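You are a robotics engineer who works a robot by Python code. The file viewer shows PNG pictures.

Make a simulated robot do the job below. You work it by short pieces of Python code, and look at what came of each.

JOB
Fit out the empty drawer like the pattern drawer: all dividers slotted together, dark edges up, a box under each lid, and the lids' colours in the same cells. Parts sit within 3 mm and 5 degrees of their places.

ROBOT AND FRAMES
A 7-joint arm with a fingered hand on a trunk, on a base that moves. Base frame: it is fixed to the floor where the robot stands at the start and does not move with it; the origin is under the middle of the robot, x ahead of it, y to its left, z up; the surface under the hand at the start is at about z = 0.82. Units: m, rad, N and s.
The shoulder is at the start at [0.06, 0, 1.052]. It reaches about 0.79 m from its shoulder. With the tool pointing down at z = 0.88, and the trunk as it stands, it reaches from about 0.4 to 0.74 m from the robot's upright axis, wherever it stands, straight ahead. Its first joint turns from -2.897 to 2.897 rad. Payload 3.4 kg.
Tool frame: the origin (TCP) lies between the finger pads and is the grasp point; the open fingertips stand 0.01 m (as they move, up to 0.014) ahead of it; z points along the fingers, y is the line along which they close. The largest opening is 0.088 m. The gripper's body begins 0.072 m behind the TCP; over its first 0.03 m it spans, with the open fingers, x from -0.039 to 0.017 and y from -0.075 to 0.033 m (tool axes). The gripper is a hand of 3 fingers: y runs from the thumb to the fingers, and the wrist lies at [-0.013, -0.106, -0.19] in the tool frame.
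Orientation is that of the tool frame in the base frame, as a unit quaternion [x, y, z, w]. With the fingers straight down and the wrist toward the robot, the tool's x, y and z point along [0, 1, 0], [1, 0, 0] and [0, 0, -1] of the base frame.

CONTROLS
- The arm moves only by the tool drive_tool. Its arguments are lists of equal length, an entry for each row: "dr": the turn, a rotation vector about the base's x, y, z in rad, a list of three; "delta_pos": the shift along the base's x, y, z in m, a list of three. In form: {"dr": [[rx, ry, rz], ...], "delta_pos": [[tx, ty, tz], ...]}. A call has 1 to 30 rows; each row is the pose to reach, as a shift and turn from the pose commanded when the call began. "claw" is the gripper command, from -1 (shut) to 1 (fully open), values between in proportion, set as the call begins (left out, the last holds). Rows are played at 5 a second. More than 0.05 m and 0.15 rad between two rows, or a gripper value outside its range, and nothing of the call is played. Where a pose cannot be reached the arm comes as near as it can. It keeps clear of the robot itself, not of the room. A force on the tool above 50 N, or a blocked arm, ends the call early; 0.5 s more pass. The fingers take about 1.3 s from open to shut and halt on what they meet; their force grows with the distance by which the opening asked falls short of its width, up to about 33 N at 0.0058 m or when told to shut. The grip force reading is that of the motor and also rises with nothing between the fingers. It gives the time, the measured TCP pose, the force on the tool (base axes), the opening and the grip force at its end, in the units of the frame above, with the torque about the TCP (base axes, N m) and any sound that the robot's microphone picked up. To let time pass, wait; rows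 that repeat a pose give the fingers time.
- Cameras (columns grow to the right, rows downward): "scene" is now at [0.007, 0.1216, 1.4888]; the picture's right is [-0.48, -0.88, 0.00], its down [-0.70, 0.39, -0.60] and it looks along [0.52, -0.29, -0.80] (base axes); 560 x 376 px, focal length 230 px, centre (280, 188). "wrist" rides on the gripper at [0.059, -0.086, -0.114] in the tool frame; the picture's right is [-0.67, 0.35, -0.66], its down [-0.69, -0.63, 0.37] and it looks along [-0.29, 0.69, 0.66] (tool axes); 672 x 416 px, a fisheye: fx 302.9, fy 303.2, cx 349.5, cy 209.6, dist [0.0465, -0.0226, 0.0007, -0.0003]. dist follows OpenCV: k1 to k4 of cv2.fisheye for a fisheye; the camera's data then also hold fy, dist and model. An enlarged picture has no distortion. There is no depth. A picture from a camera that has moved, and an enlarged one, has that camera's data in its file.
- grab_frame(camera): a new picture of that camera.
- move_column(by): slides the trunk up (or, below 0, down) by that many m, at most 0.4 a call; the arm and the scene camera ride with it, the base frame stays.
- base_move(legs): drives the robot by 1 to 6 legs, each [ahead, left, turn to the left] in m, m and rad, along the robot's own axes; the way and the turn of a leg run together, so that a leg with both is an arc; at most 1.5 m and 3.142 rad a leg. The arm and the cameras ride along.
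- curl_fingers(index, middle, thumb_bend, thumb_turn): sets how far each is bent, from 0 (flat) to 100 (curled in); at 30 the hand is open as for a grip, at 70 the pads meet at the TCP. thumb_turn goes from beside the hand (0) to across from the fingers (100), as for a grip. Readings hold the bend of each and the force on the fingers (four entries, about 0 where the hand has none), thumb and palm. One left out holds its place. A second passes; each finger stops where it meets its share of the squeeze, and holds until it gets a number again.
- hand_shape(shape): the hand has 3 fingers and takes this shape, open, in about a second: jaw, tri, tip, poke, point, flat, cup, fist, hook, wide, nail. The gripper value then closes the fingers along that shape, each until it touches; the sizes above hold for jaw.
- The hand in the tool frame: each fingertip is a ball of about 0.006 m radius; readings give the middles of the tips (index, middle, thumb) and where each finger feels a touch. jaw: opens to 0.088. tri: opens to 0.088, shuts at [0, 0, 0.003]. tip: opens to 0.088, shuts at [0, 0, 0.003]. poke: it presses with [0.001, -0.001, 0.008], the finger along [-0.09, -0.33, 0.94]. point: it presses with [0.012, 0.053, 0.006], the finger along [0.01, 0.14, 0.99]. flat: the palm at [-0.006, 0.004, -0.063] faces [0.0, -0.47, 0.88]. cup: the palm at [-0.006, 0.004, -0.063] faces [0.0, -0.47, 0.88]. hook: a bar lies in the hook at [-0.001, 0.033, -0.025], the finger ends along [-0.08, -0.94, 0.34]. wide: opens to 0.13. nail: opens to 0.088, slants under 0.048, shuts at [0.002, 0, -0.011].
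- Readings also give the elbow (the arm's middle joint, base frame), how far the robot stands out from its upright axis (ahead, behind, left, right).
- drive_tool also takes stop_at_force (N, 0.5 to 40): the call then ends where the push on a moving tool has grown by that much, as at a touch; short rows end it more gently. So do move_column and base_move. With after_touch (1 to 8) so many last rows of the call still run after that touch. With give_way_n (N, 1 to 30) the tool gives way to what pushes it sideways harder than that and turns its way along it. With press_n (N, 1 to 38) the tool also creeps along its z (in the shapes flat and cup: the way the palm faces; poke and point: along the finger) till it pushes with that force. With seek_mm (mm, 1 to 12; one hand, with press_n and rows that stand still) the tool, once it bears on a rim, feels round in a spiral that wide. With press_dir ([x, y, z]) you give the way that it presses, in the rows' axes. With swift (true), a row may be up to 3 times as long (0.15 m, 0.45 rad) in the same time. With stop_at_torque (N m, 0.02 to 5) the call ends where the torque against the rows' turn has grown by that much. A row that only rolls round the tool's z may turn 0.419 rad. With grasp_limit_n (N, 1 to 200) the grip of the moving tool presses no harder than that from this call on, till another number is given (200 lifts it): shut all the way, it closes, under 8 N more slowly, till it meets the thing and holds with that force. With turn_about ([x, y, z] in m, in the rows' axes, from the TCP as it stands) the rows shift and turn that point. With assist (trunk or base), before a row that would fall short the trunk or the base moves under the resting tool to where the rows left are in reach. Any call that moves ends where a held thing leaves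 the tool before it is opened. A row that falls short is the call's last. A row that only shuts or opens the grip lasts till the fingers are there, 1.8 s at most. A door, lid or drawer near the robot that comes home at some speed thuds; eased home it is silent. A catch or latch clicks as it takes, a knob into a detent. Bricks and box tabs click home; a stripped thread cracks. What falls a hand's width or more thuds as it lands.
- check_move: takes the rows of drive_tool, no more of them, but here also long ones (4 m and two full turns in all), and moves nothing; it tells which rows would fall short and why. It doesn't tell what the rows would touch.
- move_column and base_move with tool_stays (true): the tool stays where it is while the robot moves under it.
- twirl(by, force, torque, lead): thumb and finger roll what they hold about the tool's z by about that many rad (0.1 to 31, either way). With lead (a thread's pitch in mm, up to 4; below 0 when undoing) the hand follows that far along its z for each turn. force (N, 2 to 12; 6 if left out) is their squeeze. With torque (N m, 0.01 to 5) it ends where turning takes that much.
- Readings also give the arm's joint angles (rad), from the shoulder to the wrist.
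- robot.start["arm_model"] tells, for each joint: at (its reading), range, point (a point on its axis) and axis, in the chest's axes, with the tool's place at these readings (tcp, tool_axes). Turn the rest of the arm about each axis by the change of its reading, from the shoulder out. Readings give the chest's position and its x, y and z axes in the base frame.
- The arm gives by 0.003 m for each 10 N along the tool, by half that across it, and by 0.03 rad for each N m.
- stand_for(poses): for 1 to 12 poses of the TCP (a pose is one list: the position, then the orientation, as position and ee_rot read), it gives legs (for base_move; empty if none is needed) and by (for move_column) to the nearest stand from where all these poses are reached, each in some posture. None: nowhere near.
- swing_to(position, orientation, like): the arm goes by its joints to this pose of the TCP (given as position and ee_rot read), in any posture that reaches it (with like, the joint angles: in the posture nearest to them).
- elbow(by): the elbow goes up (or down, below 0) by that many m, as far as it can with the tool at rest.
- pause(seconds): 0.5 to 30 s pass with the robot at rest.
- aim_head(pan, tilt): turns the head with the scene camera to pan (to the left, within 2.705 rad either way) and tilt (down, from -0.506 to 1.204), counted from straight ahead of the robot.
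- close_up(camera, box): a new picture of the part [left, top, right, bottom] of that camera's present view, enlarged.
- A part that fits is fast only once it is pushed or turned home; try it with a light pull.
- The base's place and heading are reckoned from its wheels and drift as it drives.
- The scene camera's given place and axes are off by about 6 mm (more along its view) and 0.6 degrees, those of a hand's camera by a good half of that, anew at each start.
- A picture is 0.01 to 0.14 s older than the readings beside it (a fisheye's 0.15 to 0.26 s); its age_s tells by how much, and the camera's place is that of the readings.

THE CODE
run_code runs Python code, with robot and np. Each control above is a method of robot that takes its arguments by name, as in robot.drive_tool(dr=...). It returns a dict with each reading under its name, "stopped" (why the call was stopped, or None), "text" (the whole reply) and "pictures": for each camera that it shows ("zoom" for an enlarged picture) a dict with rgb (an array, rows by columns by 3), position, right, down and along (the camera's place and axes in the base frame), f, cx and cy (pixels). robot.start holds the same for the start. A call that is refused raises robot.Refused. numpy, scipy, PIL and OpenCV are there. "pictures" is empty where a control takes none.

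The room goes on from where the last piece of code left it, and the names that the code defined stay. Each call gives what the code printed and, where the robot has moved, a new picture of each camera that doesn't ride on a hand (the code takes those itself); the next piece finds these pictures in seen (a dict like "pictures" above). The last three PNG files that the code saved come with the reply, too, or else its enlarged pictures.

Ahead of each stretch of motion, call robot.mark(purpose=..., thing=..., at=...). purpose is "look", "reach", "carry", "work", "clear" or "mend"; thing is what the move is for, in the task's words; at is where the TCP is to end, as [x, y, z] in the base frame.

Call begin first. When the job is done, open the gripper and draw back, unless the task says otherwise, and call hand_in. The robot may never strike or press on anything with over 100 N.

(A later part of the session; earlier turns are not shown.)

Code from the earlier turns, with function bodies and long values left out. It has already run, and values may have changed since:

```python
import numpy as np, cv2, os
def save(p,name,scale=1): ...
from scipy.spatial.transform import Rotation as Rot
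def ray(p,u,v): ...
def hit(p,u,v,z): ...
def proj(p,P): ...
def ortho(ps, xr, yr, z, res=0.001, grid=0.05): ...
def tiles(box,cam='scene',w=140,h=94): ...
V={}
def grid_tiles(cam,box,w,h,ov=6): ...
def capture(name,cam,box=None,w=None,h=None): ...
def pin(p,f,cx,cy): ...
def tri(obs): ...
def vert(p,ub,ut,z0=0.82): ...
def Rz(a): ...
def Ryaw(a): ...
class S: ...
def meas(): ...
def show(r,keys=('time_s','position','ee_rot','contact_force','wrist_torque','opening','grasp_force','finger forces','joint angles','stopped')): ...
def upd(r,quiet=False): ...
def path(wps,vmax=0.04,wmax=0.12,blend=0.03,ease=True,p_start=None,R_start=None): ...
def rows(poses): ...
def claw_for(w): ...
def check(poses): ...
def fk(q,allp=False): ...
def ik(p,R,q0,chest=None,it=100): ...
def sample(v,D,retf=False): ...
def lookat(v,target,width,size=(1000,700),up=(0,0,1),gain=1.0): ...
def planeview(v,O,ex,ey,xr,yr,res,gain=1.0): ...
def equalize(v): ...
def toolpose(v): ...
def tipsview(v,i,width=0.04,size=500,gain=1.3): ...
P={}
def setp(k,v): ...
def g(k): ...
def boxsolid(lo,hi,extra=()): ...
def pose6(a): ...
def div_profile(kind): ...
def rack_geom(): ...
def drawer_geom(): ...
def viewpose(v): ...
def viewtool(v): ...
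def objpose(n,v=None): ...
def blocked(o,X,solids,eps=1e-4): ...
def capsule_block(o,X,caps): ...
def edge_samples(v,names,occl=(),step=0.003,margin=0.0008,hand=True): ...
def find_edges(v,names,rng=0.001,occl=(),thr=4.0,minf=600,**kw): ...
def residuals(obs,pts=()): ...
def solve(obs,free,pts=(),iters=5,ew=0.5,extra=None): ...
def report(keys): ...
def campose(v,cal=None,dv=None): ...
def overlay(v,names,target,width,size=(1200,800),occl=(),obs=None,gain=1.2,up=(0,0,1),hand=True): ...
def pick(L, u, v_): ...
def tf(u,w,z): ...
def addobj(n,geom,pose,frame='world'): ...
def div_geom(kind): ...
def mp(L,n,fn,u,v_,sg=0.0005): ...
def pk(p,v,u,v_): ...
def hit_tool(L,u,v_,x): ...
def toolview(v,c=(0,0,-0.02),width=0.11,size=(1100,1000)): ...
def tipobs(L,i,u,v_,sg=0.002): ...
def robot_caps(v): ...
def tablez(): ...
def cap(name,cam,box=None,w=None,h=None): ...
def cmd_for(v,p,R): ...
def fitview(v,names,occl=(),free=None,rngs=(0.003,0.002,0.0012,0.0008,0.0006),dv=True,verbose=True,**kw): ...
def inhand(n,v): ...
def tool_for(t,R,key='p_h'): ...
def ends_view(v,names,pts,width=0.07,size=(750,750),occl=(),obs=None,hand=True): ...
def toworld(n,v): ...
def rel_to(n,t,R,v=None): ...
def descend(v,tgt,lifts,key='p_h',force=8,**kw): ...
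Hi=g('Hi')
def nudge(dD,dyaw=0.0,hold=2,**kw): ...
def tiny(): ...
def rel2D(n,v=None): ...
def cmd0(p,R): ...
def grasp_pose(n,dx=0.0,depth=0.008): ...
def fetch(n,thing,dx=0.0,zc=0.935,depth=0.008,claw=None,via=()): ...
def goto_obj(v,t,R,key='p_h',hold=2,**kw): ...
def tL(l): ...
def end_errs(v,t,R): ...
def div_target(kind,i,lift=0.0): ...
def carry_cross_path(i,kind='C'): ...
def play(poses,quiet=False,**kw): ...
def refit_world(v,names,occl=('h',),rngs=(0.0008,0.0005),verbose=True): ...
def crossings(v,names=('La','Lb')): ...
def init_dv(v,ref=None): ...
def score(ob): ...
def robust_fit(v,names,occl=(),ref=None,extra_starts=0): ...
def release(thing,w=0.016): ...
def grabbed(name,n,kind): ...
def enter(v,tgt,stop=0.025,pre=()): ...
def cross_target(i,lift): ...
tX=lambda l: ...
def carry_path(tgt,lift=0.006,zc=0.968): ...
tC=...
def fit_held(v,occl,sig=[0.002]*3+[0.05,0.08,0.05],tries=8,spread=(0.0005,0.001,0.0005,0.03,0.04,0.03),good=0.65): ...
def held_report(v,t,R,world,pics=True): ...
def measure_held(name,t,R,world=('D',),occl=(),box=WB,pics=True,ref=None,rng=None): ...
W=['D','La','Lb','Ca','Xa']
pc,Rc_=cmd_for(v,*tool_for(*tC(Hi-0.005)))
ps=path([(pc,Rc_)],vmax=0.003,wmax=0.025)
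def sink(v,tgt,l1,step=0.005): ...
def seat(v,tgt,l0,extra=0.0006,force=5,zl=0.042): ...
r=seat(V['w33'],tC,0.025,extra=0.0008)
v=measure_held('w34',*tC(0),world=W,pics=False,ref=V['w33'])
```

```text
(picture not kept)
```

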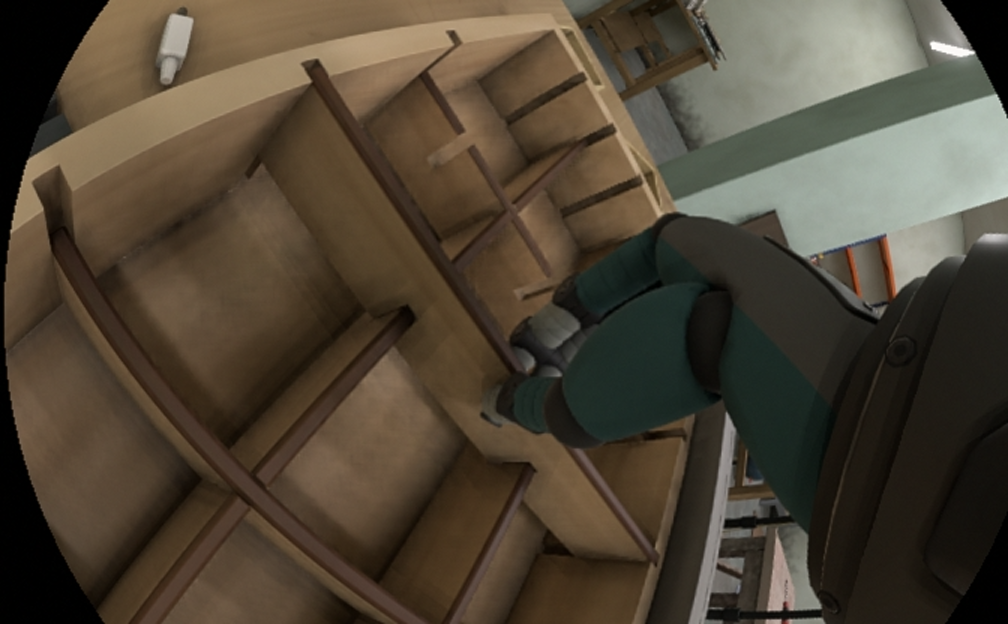

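```python
v=V['w34'];print(S.last['position'],S.p)
ob=refit_world(v,W[1:]);oh=fit_held(v,W);held_report(v,*tC(0),W,pics=True)
t,R=objpose('h',v)
a=np.hstack([lookat(v,t+R@[s*0.038,0,0.033],0.035,(750,750),gain=1.8)['rgb'] for s in(1,-1)])
b=np.hstack([overlay(v,['h']+W,t+R@[s*0.038,0,0.033],0.035,(750,750),gain=1.8,hand=False)['rgb'] for s in(1,-1)])
save(np.vstack([a,b]),'b.png')
```

```text
[0.3159, -0.3198, 0.8912] [ 0.3136 -0.3194  0.8906]
w34 (1452, 0.20138668123461057, 0.9910468319559229) {'D': 681, 'La': 268, 'Lb': 133, 'Ca': 150, 'Xa': 220}
p_La       [-0.1686  0.0378  0.0208 -0.0002  0.0029  0.0003] +- [0.0001 0.0001 0.0001 0.0004 0.0015 0.0005]
p_Lb       [-0.1685 -0.0383  0.0208 -0.0004 -0.0034  0.0002] +- [0.0001 0.0002 0.0002 0.0009 0.0024 0.0005]
p_Ca       [-0.0728 -0.0004  0.0206  1.5706 -0.0023  0.0009] +- [0.0001 0.0002 0.0002 0.0007 0.0017 0.0005]
p_Xa       [-0.2247 -0.0003  0.0206  1.5722  0.0079 -0.0006] +- [0.0002 0.0001 0.0001 0.0013 0.0024 0.0005]
dv_w34     [-0.0004  0.0005  0.0019  0.0026 -0.0006 -0.    ] +- [0.0003 0.0005 0.0003 0.0001 0.0001 0.0001]
held 1 138 191 0.195 [-0.0022  0.0009 -0.0087  0.0682  0.0022  0.1857]
rel mm/mrad [ -0.5256   0.4609 -21.7272  -6.0165   5.2583  -3.6425]
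bottom ends mm [ -0.2902   0.3133 -22.3292  -0.2855   1.1507 -21.1281]
at 100 s; pictures: a.png, b.png
```

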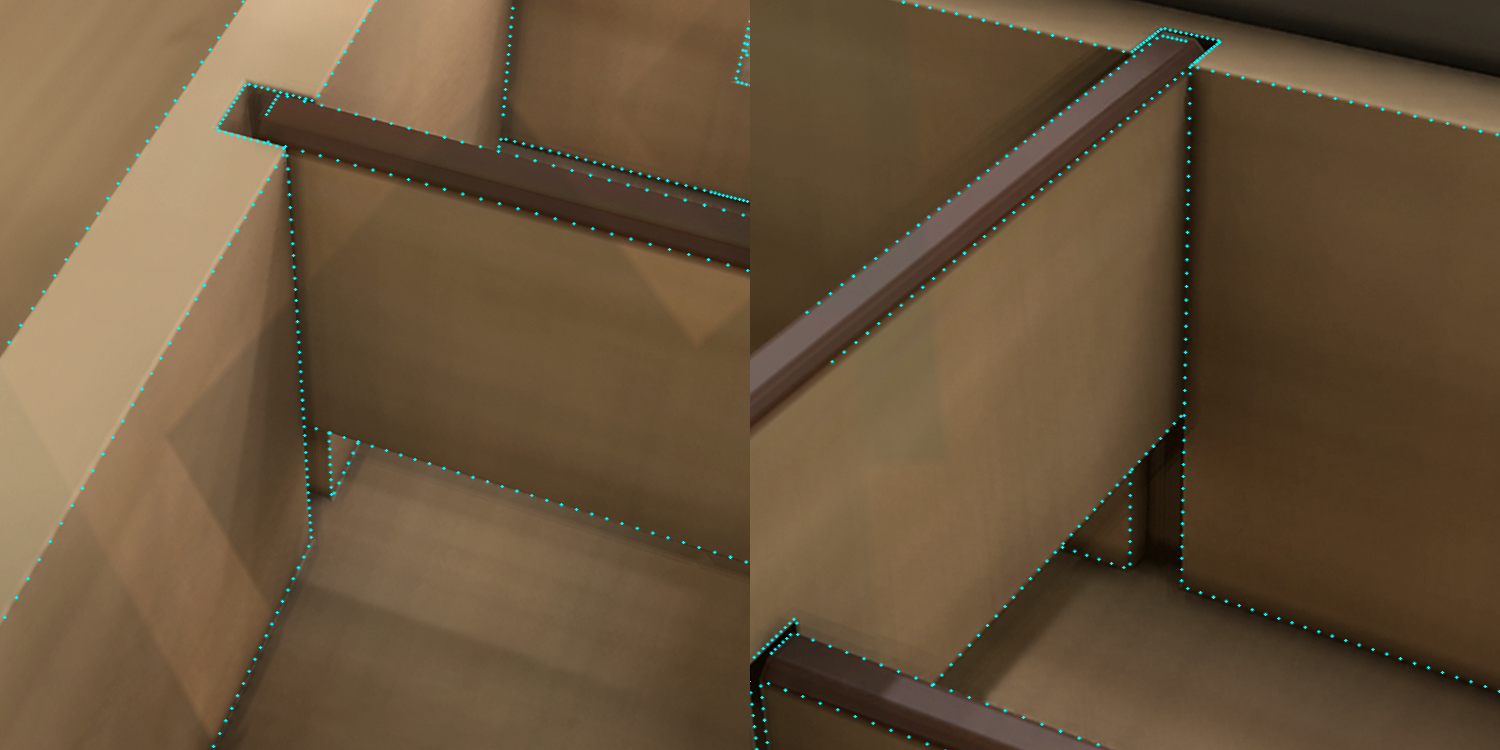

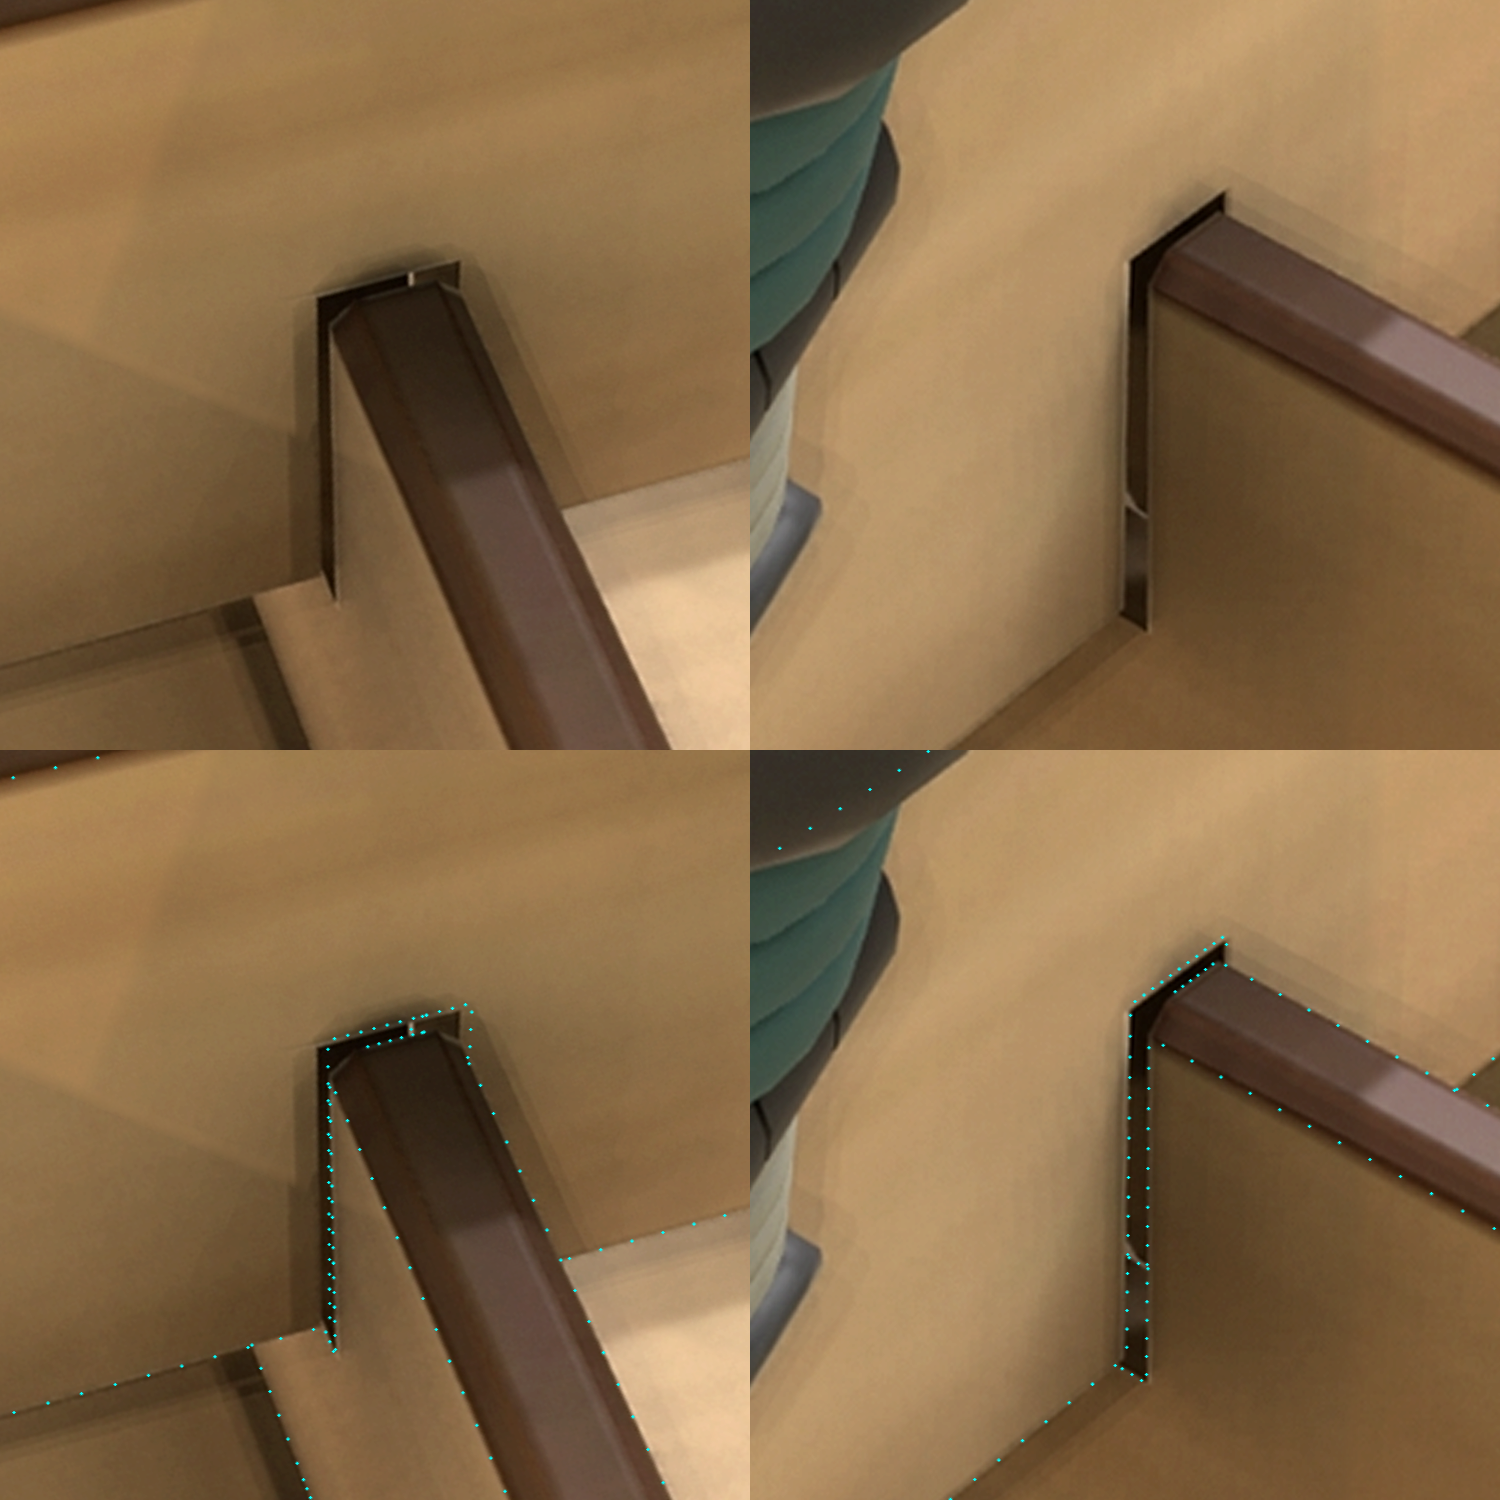

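```python
res=[]
p0=P['p_h'].copy()
for dx,dy in((0,0),(0.0004,-0.0004),(0.0006,0),(0.0004,-0.0008)):
    P['p_h'][:]=p0+[dx,dy,0,0,0,0]
    o2=fitview(v,['h'],occl=W,free={'p_h':[0.002]*3+[0.02,0.03,0.02]},dv=False,rngs=(0.0005,0.0004,0.0003),verbose=False,step=0.0015,hand=False)
    print(round(score(o2)),len(residuals(o2)),P['p_h'],1000*np.array(rel_to('h',*tC(0),v)).ravel(),1000*end_errs(v,*tC(0)).ravel());res.append((score(o2),P['p_h'].copy(),o2))
P['p_h'][:]=max(res,key=lambda x:x[0])[1];o2=max(res,key=lambda x:x[0])[2]
t,R=objpose('h',v)
b=np.hstack([overlay(v,['h']+W,t+R@[s*0.038,0,0.033],0.035,(750,750),gain=1.8,hand=False,obs=o2)['rgb'] for s in(1,-1)])
save(b,'b.png');print(g('sdb'),g('pitchy'),g('sw'),g('t'))
```

```text
239 330 [-0.0022  0.0009 -0.0088  0.0687  0.0021  0.1851] [ -0.5198   0.4195 -21.7812  -6.2355   4.6417  -3.2431] [ -0.3117   0.3277 -22.3127  -0.3081   1.0733 -21.2525]
271 328 [-0.0016  0.0006 -0.0092  0.0711  0.0005  0.1826] [  0.0864   0.1034 -22.1036  -8.2899   2.1383  -0.9724] [  0.1828   0.3652 -22.3496   0.1834   0.5898 -21.861 ]
271 329 [-0.0016  0.0006 -0.0092  0.0711  0.0005  0.1826] [  0.0866   0.1064 -22.1004  -8.2596   2.1136  -0.9488] [  0.1819   0.3695 -22.3434   0.1825   0.5887 -21.8605]
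177 270 [-0.0021  0.0001 -0.009   0.0714 -0.0137  0.1833] [ -0.4334  -0.3593 -21.9541 -22.412    2.8562  -1.9667] [ -0.3042   0.4232 -22.29    -0.3028   0.8807 -21.6413]
0.02316337908561066 0.07596241411633506 0.006647676119522008 0.006102430993486158
at 100 s; pictures: b.png
```

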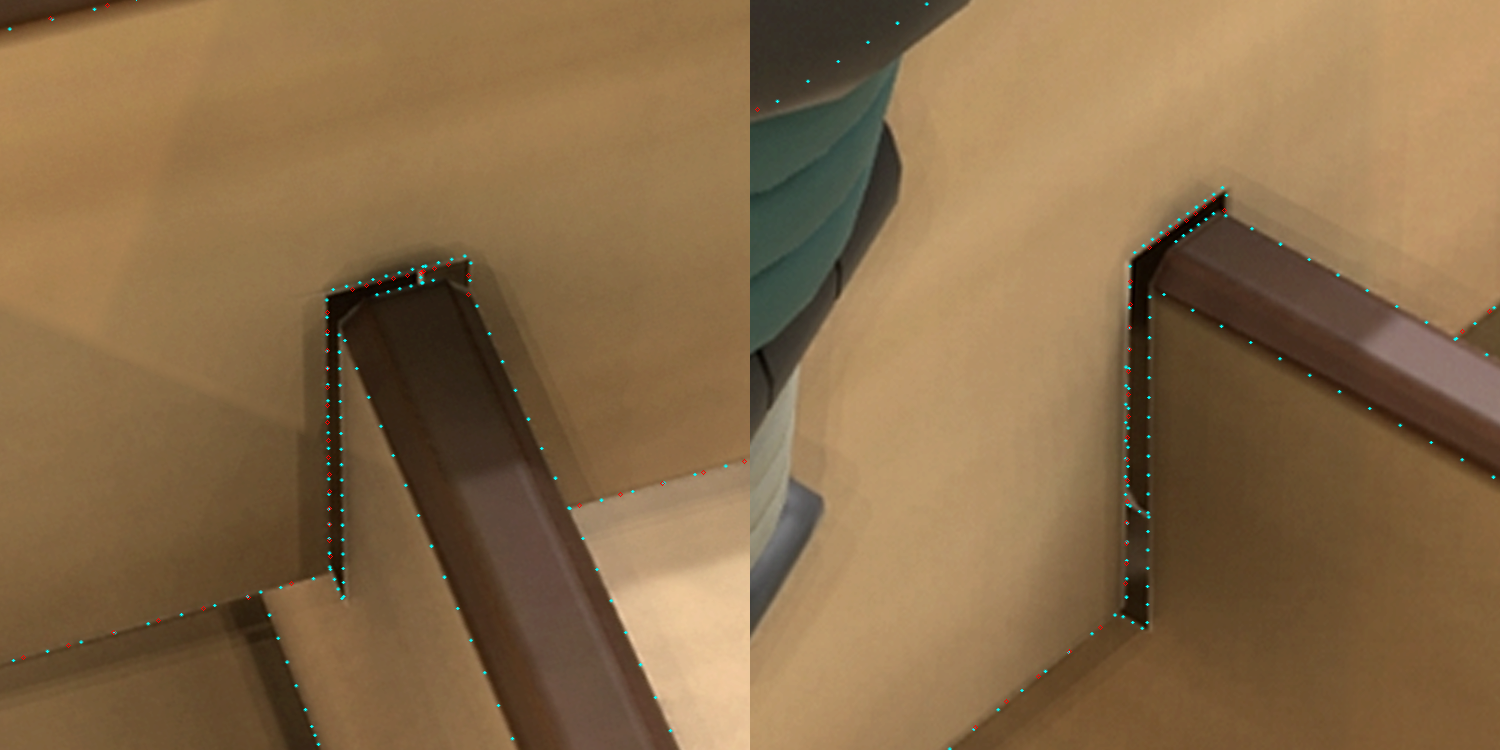

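```python
t,R=tC(0.0221);a,A_=objpose('h',v);piv=a+A_@[0,0,0.022];o,Rt=viewtool(v)
dR=Rot.from_rotvec(R[:,0]*0.012).as_matrix();d=(piv+dR@(o-piv))-o+R@[-0.00025,-0.0004,0];print(d)
base=S.p+d;Rn=dR@S.R
zs=[0.001,0.001,0.0003,-0.0007,-0.0017,-0.003,-0.005,-0.008,-0.012,-0.016,-0.019,-0.021,-0.0222,-0.023,-0.023,-0.023]
r=play([(base+[0,0,z],Rn) for z in zs],stop_at_force=5);print(r.get('mean force'))
def fit_held2(v,occl,offs=((0,0),(0.0005,-0.0004),(-0.0005,0.0004),(0.0005,0),(-0.0005,0))):
    p0=P['p_h'].copy();res=[]
    for dx,dy in offs:
        P['p_h'][:]=p0+[dx,dy,0,0,0,0]
        o2=fitview(v,['h'],occl=occl,free={'p_h':[0.002]*3+[0.02,0.03,0.02]},dv=False,rngs=(0.0005,0.0004,0.0003),verbose=False,step=0.0015,hand=False);res.append((score(o2),P['p_h'].copy(),o2))
    b=max(res,key=lambda x:x[0]);P['p_h'][:]=b[1];print('held2',[round(x[0]) for x in res],len(residuals(b[2])),P['p_h']);return b[2]
v=measure_held('w35',*tC(0),world=W,pics=False,ref=V['w34']);fit_held2(v,W);held_report(v,*tC(0),W,False)
save(v['full'],'b.png',1.5)
```

```text
[-0.0001  0.0003  0.    ]
time_s 102.0 | position [0.3161, -0.3198, 0.8912] | ee_rot [0.986, -0.138, -0.089, -0.02] | contact_force [-0.3, -1.4, 1.4] | wrist_torque [-0.01, -0.01, 0.03] | opening 0.0003 | grasp_force 33.6 | finger forces [19.5, 14.3, 0.0, 0.0, 32.6, 0.1] | joint angles [-0.279, 0.761, -1.115, 1.939, 0.035, 0.698, 1.103] | stopped stopped in row 7: the force on the tool changed by as much as was asked; the commanded pose now lies on the row's line, as far along as the tool got
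STOPPED stopped in row 7: the force on the tool changed by as much as was asked; the commanded pose now lies on the row's line, as far along as the tool got
None
   start 1014 0.218 [-0.0006 -0.0026  0.0008  0.0025  0.      0.0017]
held 1 155 190 0.122 [-0.0016  0.0005 -0.0093  0.0714 -0.0087  0.1812]
rel mm/mrad [  0.3106   0.0594 -22.1369  -8.8402   2.1159  -1.1666]
bottom ends mm [  0.406    0.3237 -22.3804   0.4066   0.5929 -21.8972]
true-cmd [ 4.8095 -0.9342 -1.7704] [-3.1909 -2.7252 -0.7142]
held2 [271, 272, 268, 271, 269] 334 [-0.0016  0.0005 -0.0093  0.0716 -0.0082  0.1808]
rel mm/mrad [  0.3203   0.077  -22.1336  -8.3524   1.6993  -0.9114]
bottom ends mm [  0.397    0.3487 -22.3293   0.3974   0.559  -21.9412]
at 102 s; pictures: scene, z.png, b.png
```

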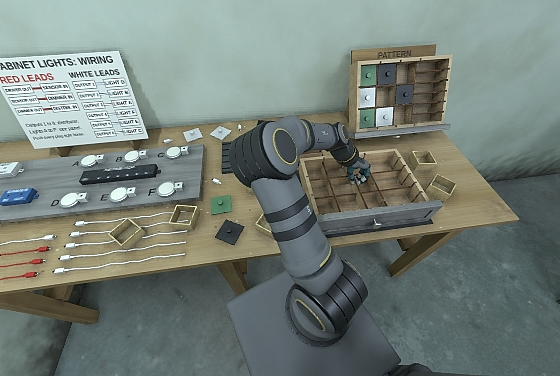

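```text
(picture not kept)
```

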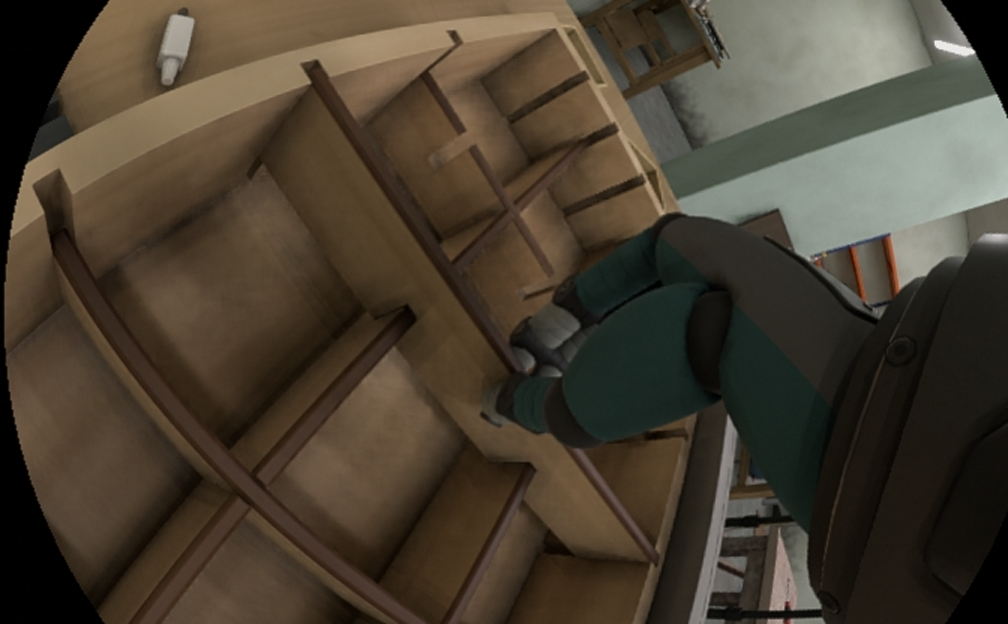

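```python
t,R=tC(0.0221)
ps=[(S.p+R@[x,y,z],S.R) for x,y,z in[(-0.0002,0,0.0002),(-0.0004,0,0.0004),(-0.0006,0,0.0006),(-0.0007,0,0.0008),(-0.0007,0,0.0008),(-0.0007,0,0.0008)]]
r=play(ps);print(r.get('mean force'))
v=measure_held('w36',*tC(0),world=W,pics=False,ref=V['w35']);fit_held2(v,W);held_report(v,*tC(0),W,False)
t,R=objpose('h',v)
save(np.hstack([lookat(v,t+R@[s*0.038,0,0.033],0.035,(750,750),gain=1.8)['rgb'] for s in(1,-1)]),'b.png')
```

```text
time_s 103.3 | position [0.3162, -0.3198, 0.8912] | ee_rot [0.986, -0.138, -0.089, -0.02] | contact_force [0.9, -1.5, 1.7] | wrist_torque [0.0, 0.0, 0.01] | opening 0.0 | grasp_force 32.7 | finger forces [20.0, 13.7, 0.0, 0.0, 32.7, 0.0] | joint angles [-0.279, 0.761, -1.115, 1.939, 0.035, 0.698, 1.103] | stopped None
[0.17, -1.15, 1.43]
   start 934 0.297 [-0.0005 -0.0014  0.0005  0.0026 -0.      0.0016]
   start 933 0.299 [-0.0005 -0.0014  0.0005  0.0026 -0.      0.0016]
   start 933 0.299 [-0.0005 -0.0014  0.0005  0.0026 -0.      0.0016]
held 1 153 190 0.125 [-0.0018  0.0006 -0.0092  0.072  -0.0077  0.1816]
rel mm/mrad [  0.1597   0.0943 -22.0587  -8.115    1.2522  -0.5801]
bottom ends mm [  0.2162   0.3935 -22.2033   0.2164   0.5275 -21.9172]
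true-cmd [ 5.4799 -1.0835 -0.9682] [-2.9471 -1.4008 -0.577 ]
held2 [273, 272, 271, 272, 243] 330 [-0.0018  0.0006 -0.0092  0.0719 -0.0076  0.1817]
rel mm/mrad [  0.1702   0.0749 -22.0972  -8.0327   1.3016  -0.7674]
bottom ends mm [  0.2289   0.3489 -22.2473   0.2292   0.5258 -21.9501]
at 103 s; pictures: scene, z.png, b.png
```

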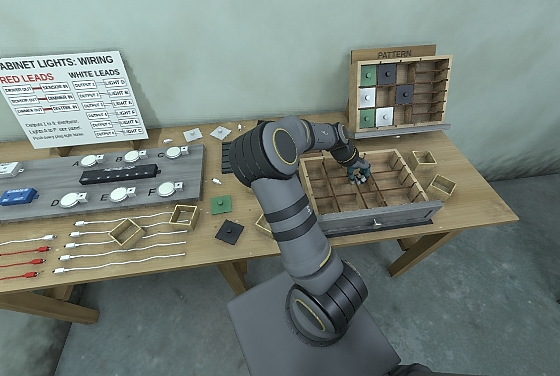

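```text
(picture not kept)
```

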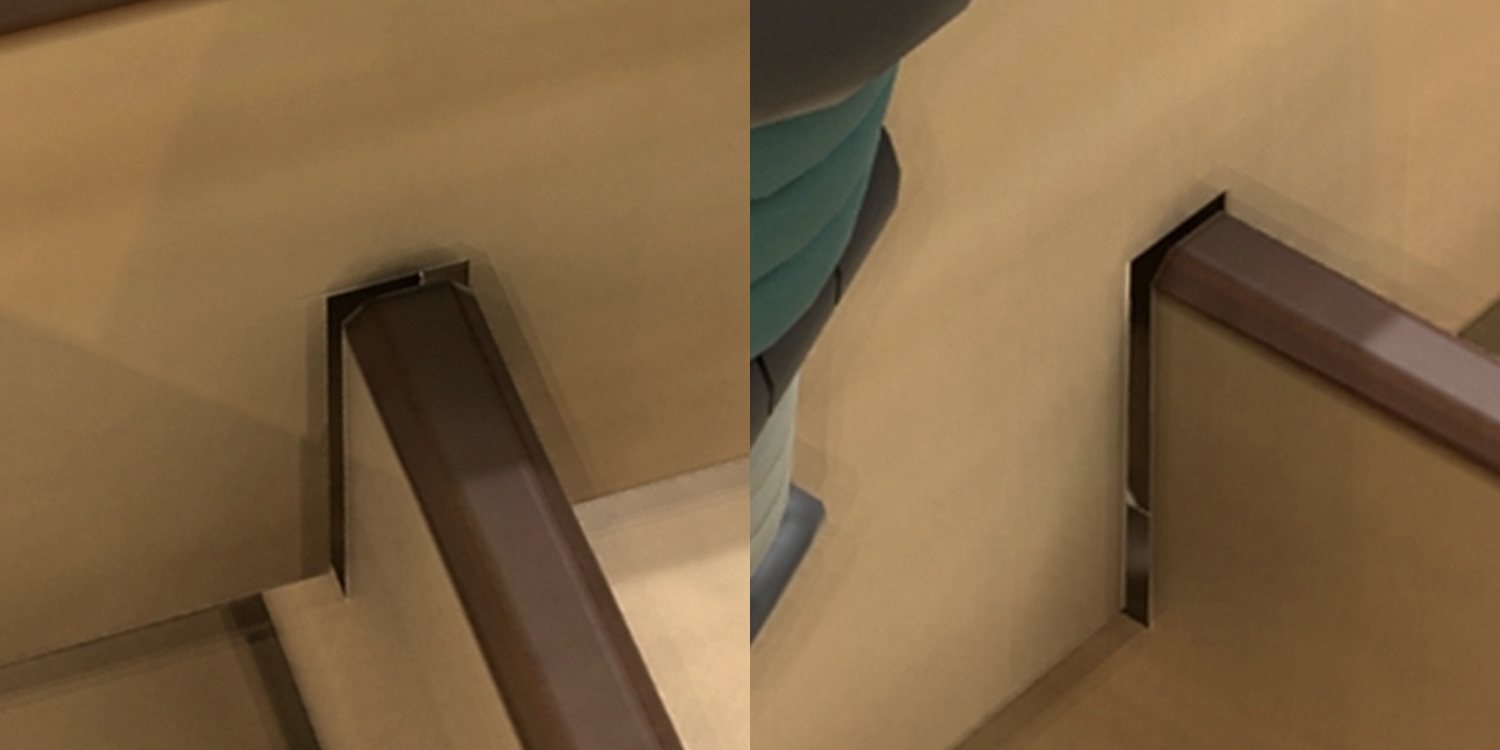

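```python
t,R=tC(0.0221);a,A_=objpose('h',v);piv=a+A_@[0,0,0.011];o,Rt=viewtool(v)
dR=Rot.from_rotvec(R[:,0]*0.03).as_matrix();d=(piv+dR@(o-piv))-o+R@[0.0002,-0.0003,0]
base=S.p+d;Rn=dR@S.R
r=play([(base+[0,0,z],Rn) for z in(0.004,0.004,0.0028,0.0028,0.0028)]);print(r.get('mean force'))
v=measure_held('w37',*tC(0),world=W,pics=False,ref=V['w36']);refit_world(v,W[1:]);fit_held2(v,W);held_report(v,*tC(0),W,False)
t,R=objpose('h',v)
save(np.hstack([lookat(v,t+R@[s*0.038,0,0.033],0.035,(750,750),gain=1.8)['rgb'] for s in(1,-1)]),'b.png')
```

```text
time_s 104.4 | position [0.3165, -0.3195, 0.8925] | ee_rot [0.986, -0.136, -0.088, -0.032] | contact_force [-1.3, -2.8, -0.5] | wrist_torque [0.01, 0.01, -0.02] | opening 0.0 | grasp_force 33.1 | finger forces [20.2, 14.0, 0.1, 0.0, 31.0, 0.1] | joint angles [-0.258, 0.738, -1.105, 1.93, 0.038, 0.716, 1.079] | stopped None
[-0.81, -2.83, -0.2]
   start 1008 0.26 [-0.0013  0.0007  0.0009  0.0035 -0.0006  0.0012]
   start 1008 0.259 [-0.0013  0.0007  0.0009  0.0035 -0.0006  0.0012]
   start 1008 0.261 [-0.0013  0.0007  0.0009  0.0035 -0.0006  0.0012]
held 1 144 194 0.156 [-0.0018  0.0007 -0.009   0.0742 -0.021   0.1867]
rel mm/mrad [ -0.129    0.1294 -24.2588   5.0468   2.6186  -0.4666]
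bottom ends mm [ -0.0113  -0.151  -24.5594  -0.0105  -0.0457 -23.9597]
true-cmd [ 5.0798 -0.9447 -1.413 ] [-4.659   3.1324  0.236 ]
w37 (1485, 0.19530649680279966, 0.9925925925925926) {'D': 688, 'La': 276, 'Lb': 138, 'Ca': 162, 'Xa': 221}
p_La       [-0.1685  0.0377  0.0207 -0.0001  0.0003  0.0002] +- [0.0001 0.0001 0.0001 0.0004 0.0015 0.0005]
p_Lb       [-0.1685 -0.0384  0.0207 -0.0004 -0.0052  0.0002] +- [0.0001 0.0001 0.0002 0.0009 0.0023 0.0005]
p_Ca       [-0.0728 -0.0005  0.0207  1.5706 -0.0022  0.0008] +- [0.0001 0.0002 0.0002 0.0006 0.0016 0.0005]
p_Xa       [-0.2248 -0.0003  0.0205  1.5722  0.0047 -0.0006] +- [0.0002 0.0001 0.0001 0.0013 0.0024 0.0005]
dv_w37     [-0.0012  0.0002  0.001   0.0034 -0.0006  0.0013] +- [0.0003 0.0005 0.0003 0.0001 0.0001 0.0001]
held2 [273, 262, 274, 273, 274] 344 [-0.0018  0.0007 -0.009   0.0744 -0.0206  0.1862]
rel mm/mrad [ -0.1116   0.176  -24.2948   5.6087   2.64    -0.2597]
bottom ends mm [  0.0071  -0.106  -24.5979   0.0079  -0.0483 -23.9935]
at 104 s; pictures: scene, z.png, b.png
```

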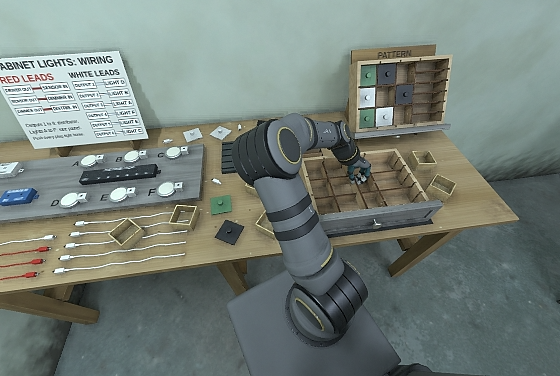

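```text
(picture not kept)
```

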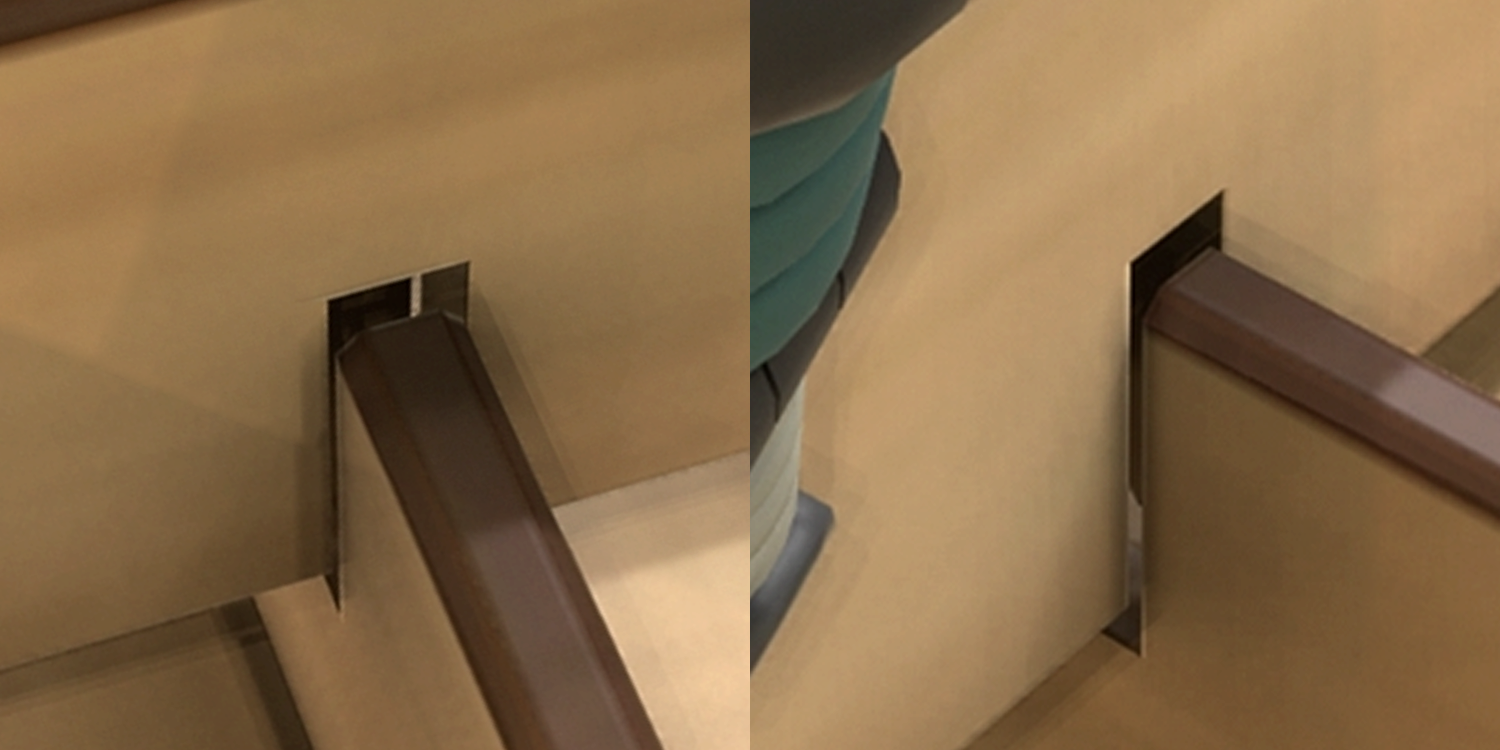

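```python
l=0.0243;ls=[l-0.001,l-0.002,l-0.003,l-0.0042,l-0.006,l-0.009]+list(np.arange(l-0.013,0.003,-0.004))+[0.002,0.0005,-0.0008,-0.0008,-0.0008]
r=play([(S.p+[0,0,x-l],S.R) for x in ls],stop_at_force=6);print(r.get('mean force'))
v=measure_held('w38',*tC(0),world=W,pics=False,ref=V['w37']);fit_held2(v,W);held_report(v,*tC(0),W,False)
save(v['full'],'b.png',1.5)
```

```text
time_s 106.1 | position [0.3156, -0.3194, 0.8893] | ee_rot [0.986, -0.137, -0.088, -0.033] | contact_force [0.5, -1.0, 0.6] | wrist_torque [0.0, 0.03, 0.03] | opening 0.0 | grasp_force 33.4 | finger forces [19.9, 13.0, 0.1, 0.0, 32.4, 0.0] | joint angles [-0.253, 0.744, -1.1, 1.929, 0.042, 0.71, 1.079] | stopped stopped in row 6: the force on the tool changed by as much as was asked; the commanded pose now lies on the row's line, as far along as the tool got
STOPPED stopped in row 6: the force on the tool changed by as much as was asked; the commanded pose now lies on the row's line, as far along as the tool got
None
   start 844 0.368 [ 0.0008 -0.0022  0.0004  0.0036 -0.0003  0.0002]
   start 843 0.369 [ 0.0008 -0.0022  0.0004  0.0036 -0.0003  0.0002]
   start 843 0.369 [ 0.0008 -0.0022  0.0004  0.0036 -0.0003  0.0002]
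held 1 142 186 0.17 [-0.002   0.0003 -0.0095  0.0736 -0.0225  0.1846]
rel mm/mrad [ -0.3255  -0.0802 -22.4422   4.4757   2.8445  -0.8539]
bottom ends mm [ -0.1977  -0.3792 -22.7687  -0.1967  -0.1852 -22.1171]
true-cmd [ 5.0516 -0.9715  0.156 ] [-2.1042 -4.031   0.2349]
held2 [256, 214, 258, 258, 251] 331 [-0.0019  0.0003 -0.0096  0.0735 -0.0228  0.1846]
rel mm/mrad [ -0.2701  -0.1371 -22.5186   4.2324   2.8537  -1.0027]
bottom ends mm [ -0.142   -0.4422 -22.846   -0.1409  -0.2141 -22.1923]
at 106 s; pictures: scene, z.png, b.png
```

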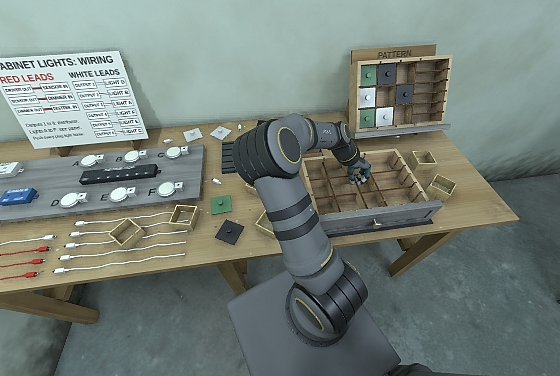

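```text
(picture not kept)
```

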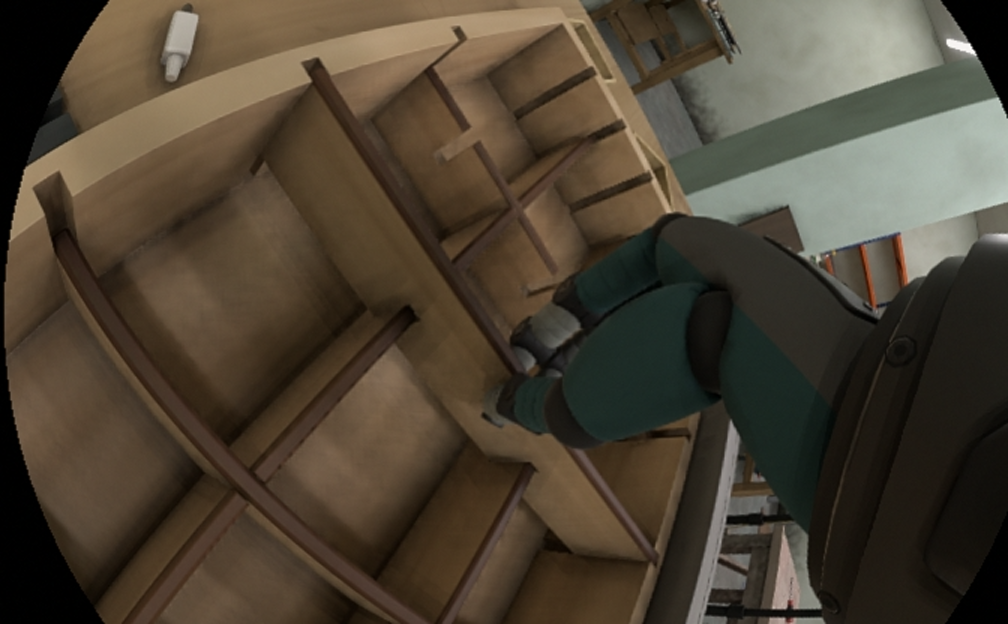

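```python
def joint(v,W,rngs=(0.0005,0.0004,0.0003)):
    fr={'p_'+n:[0.0005,0.0005,0.0002,0.002,0.01,0.0005] for n in W[1:]};fr['p_h']=[0.001]*3+[0.01,0.02,0.01]
    return fitview(v,W+['h'],free=fr,rngs=rngs,verbose=False,step=0.0015)
def overlaps(v):
    a,A_=objpose('h',v);out=[]
    for n,s in(('La',1),('Lb',-1)):
        b,B_=objpose(n);xs=g('LL')/2-g('Ls1')-g('pitch')
        p=A_.T@(b+B_@[xs,0,g('sd')]-a);q=B_.T@(a+A_@[s*g('pitchy')/2,0,g('H')-g('sdb')]-b)
        print(n,'long minus slot, lengthwise %.2f | gap to slot bottom %.2f | cross minus slot, leftward %.2f | gap to top %.2f'%(1000*(p[0]-s*g('pitchy')/2),1000*(p[2]-g('H')),1000*(q[0]-xs),-1000*q[2]))
keep={k:P[k].copy() for k in P}
for n in('w33','w34','w35','w36','w37','w38'):
    vv=V[n];P['p_h'][:]=vv['p_h'] if n!='w34' else [-0.0016,0.0006,-0.0092,0.0711,0.0005,0.1826]
    ob=joint(vv,W);vv['p_h']=P['p_h'].copy();print(n,round(score(ob)),len(residuals(ob)),1000*P['p_La'],1000*P['p_Lb']);overlaps(vv)
v=V['w38'];t,R=objpose('h',v)
a=np.hstack([lookat(v,t+R@[s*0.038,0,0.033],0.035,(750,750),gain=1.8)['rgb'] for s in(1,-1)])
b=np.hstack([overlay(v,['h']+W,t+R@[s*0.038,0,0.033],0.035,(750,750),gain=1.8,hand=False)['rgb'] for s in(1,-1)])
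save(np.vstack([a,b]),'b.png')
```

```text
w33 2009 2673 [-168.5132   37.6382   20.6892   -0.1186    0.0001    0.0998] [-168.4388  -38.3865   20.7174   -0.5437   -5.253     0.2228]
La long minus slot, lengthwise 0.26 | gap to slot bottom 2.80 | cross minus slot, leftward -0.37 | gap to top 3.04
Lb long minus slot, lengthwise 0.32 | gap to slot bottom 3.88 | cross minus slot, leftward -0.48 | gap to top 4.12
w34 1992 2647 [-168.5234   37.8147   20.7093   -0.1461    3.3796    0.0211] [-168.4325  -38.2517   20.726    -0.2475   -2.6765    0.2244]
La long minus slot, lengthwise -0.19 | gap to slot bottom 0.07 | cross minus slot, leftward -0.35 | gap to top 0.31
Lb long minus slot, lengthwise -0.15 | gap to slot bottom -0.09 | cross minus slot, leftward -0.52 | gap to top 0.15
w35 1988 2654 [-168.5328   37.8328   20.7007    0.0036    2.6462   -0.0344] [-168.4437  -38.126    20.7398   -0.419    -1.1363    0.2694]
La long minus slot, lengthwise -0.37 | gap to slot bottom 0.02 | cross minus slot, leftward -0.35 | gap to top 0.26
Lb long minus slot, lengthwise -0.29 | gap to slot bottom -0.08 | cross minus slot, leftward -0.51 | gap to top 0.16
w36 1998 2643 [-168.5575   37.6517   20.7044   -0.0399   -1.2242   -0.1008] [-168.4356  -38.3122   20.6827   -0.3551   -5.6525    0.2887]
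La long minus slot, lengthwise -0.23 | gap to slot bottom 0.06 | cross minus slot, leftward -0.30 | gap to top 0.30
Lb long minus slot, lengthwise -0.14 | gap to slot bottom -0.12 | cross minus slot, leftward -0.49 | gap to top 0.12
w37 2067 2683 [-168.515    37.7004   20.695    -0.0907    0.0959   -0.1829] [-168.421   -38.3114   20.6806   -0.3193   -5.091     0.3004]
La long minus slot, lengthwise -0.01 | gap to slot bottom 2.25 | cross minus slot, leftward -0.16 | gap to top 2.48
Lb long minus slot, lengthwise 0.05 | gap to slot bottom 2.01 | cross minus slot, leftward -0.27 | gap to top 2.25
w38 1993 2632 [-168.503    38.0139   20.7118   -0.1638    6.9801   -0.2725] [-168.4736  -37.9594   20.5869   -0.1732    1.3696    0.3247]
La long minus slot, lengthwise 0.20 | gap to slot bottom 0.42 | cross minus slot, leftward 0.17 | gap to top 0.65
Lb long minus slot, lengthwise 0.32 | gap to slot bottom 0.16 | cross minus slot, leftward 0.10 | gap to top 0.39
at 106 s; pictures: b.png
```

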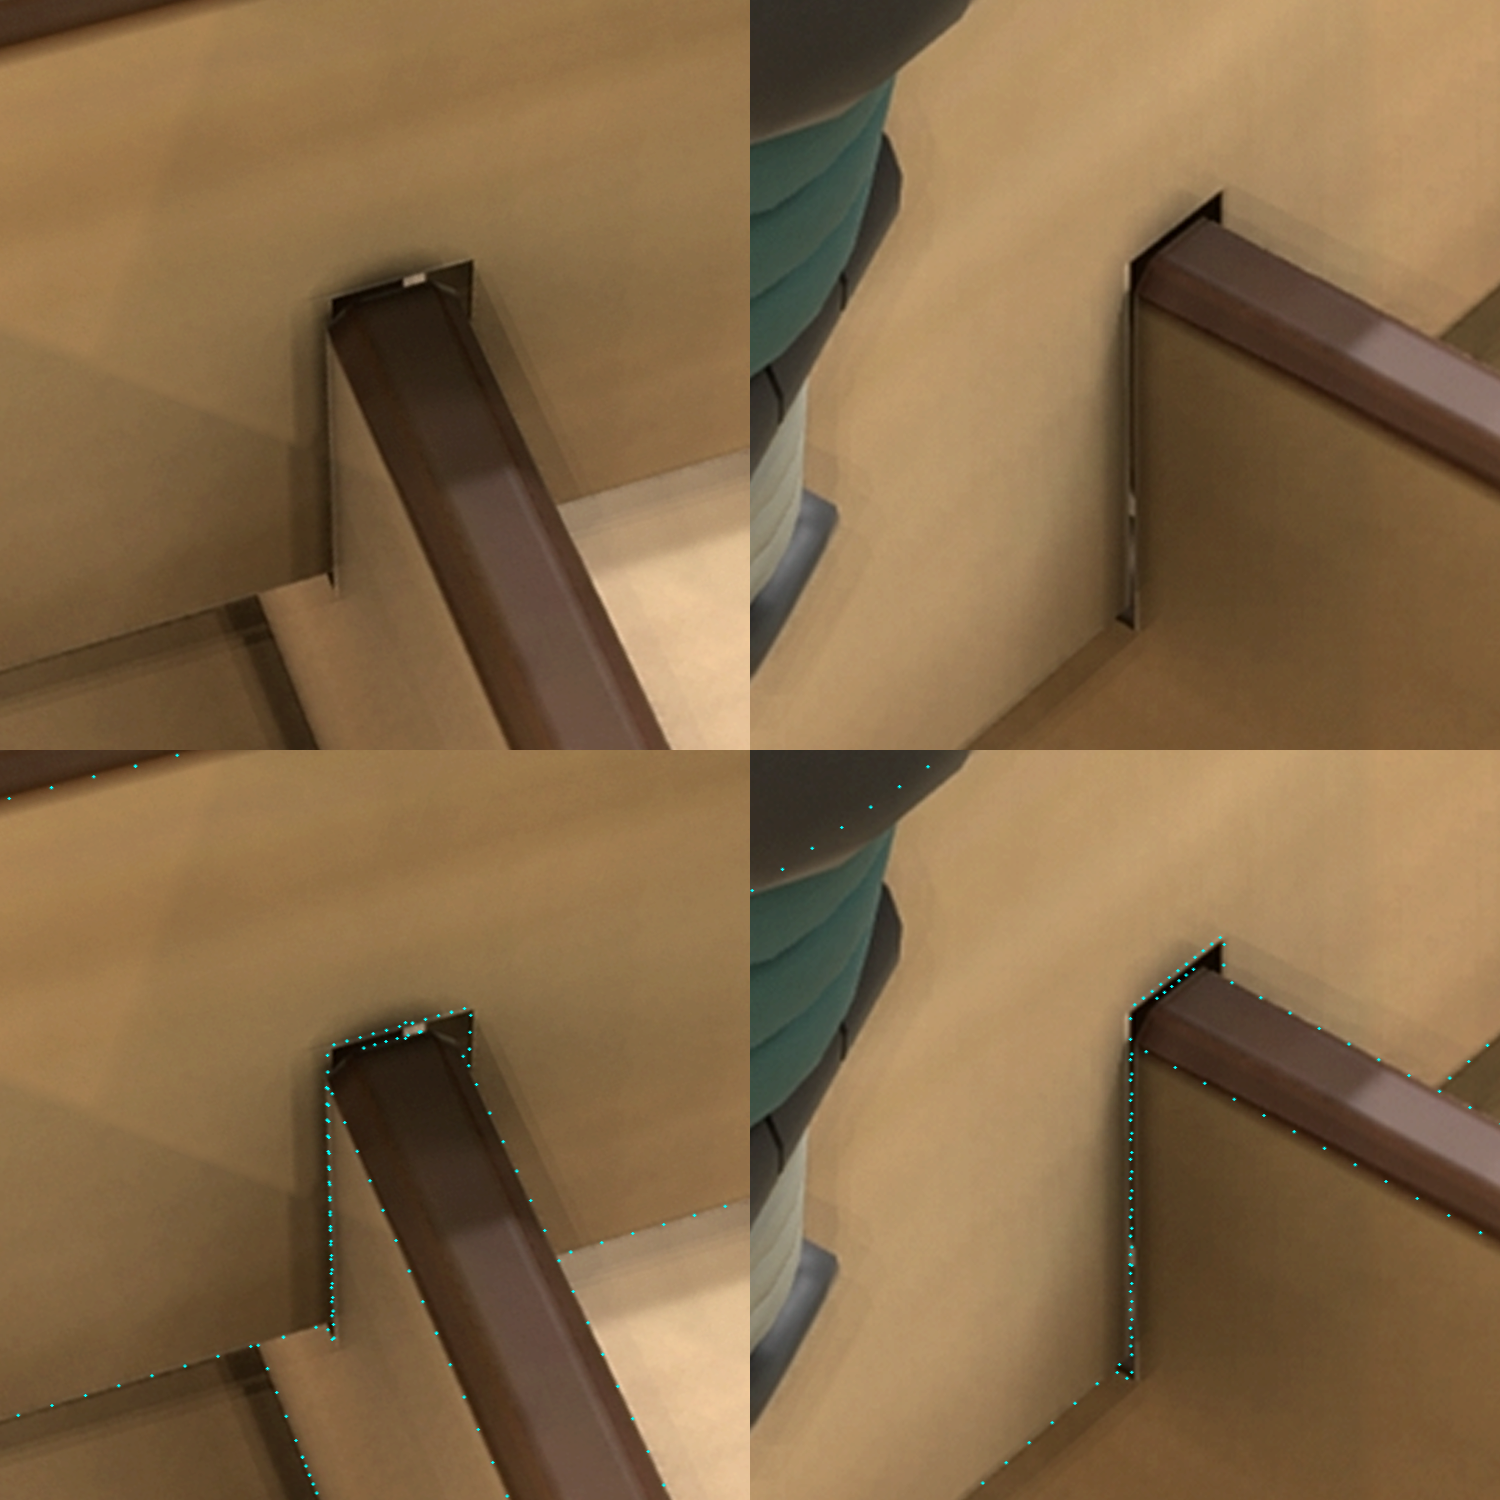

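```python
t,R=tC(0)
seq=[(0.0003,0.0006),(0.0005,0.0011),(0.0007,0.0015),(0.0009,0.0018),(0.0011,0.002),(0.0011,0.0023),(0.0009,0.003),(0.0007,0.004),(0.0006,0.006),(0.0006,0.009),(0.0006,0.013),(0.0006,0.017),(0.0006,0.020),(0.0006,0.022),(0.0006,0.0233),(0.0006,0.0233),(0.0006,0.0233)]
r=play([(S.p+R@[x,0,z],S.R) for x,z in seq],stop_at_force=7);print(r.get('mean force'))
v=measure_held('w39',*tC(0),world=W,pics=False,ref=V['w38']);fit_held2(v,W);ob=joint(v,W);held_report(v,*tC(0),W,False);overlaps(v)
save(v['full'],'b.png',1.5)
```

```text
time_s 108.6 | position [0.3161, -0.3197, 0.8892] | ee_rot [0.986, -0.137, -0.088, -0.033] | contact_force [-2.2, -0.2, 2.0] | wrist_torque [0.02, 0.03, -0.03] | opening 0.0001 | grasp_force 33.1 | finger forces [20.0, 13.0, 0.1, 0.1, 32.5, 0.1] | joint angles [-0.25, 0.747, -1.098, 1.925, 0.044, 0.712, 1.079] | stopped stopped in row 10: the force on the tool changed by as much as was asked; the commanded pose now lies on the row's line, as far along as the tool got
STOPPED stopped in row 10: the force on the tool changed by as much as was asked; the commanded pose now lies on the row's line, as far along as the tool got
None
   start 866 0.347 [ 0.0008 -0.0028 -0.0001  0.0027 -0.0009  0.0004]
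   start 865 0.347 [ 0.0008 -0.0028 -0.0001  0.0027 -0.0009  0.0004]
   start 865 0.346 [ 0.0008 -0.0028 -0.0001  0.0027 -0.0009  0.0004]
held 1 149 188 0.133 [-0.0023  0.0006 -0.0092  0.0727 -0.018   0.186 ]
rel mm/mrad [ -0.4075   0.2727 -22.1555   8.8157   2.5964  -0.8344]
bottom ends mm [ -0.291   -0.2194 -22.4549  -0.2901  -0.031  -21.8598]
true-cmd [ 4.9476 -0.9121  0.1846] [-1.7616 -2.3757 -0.2072]
held2 [265, 265, 257, 265, 257] 334 [-0.0023  0.0006 -0.0093  0.0727 -0.0179  0.1859]
rel mm/mrad [ -0.4659   0.2441 -22.0827   8.1364   1.4539  -0.5614]
bottom ends mm [ -0.4005  -0.1867 -22.2509  -0.4002  -0.0595 -21.9175]
La long minus slot, lengthwise 0.25 | gap to slot bottom 0.02 | cross minus slot, leftward -0.18 | gap to top 0.25
Lb long minus slot, lengthwise 0.49 | gap to slot bottom -0.34 | cross minus slot, leftward -0.21 | gap to top -0.12
at 109 s; pictures: scene, z.png, b.png
```

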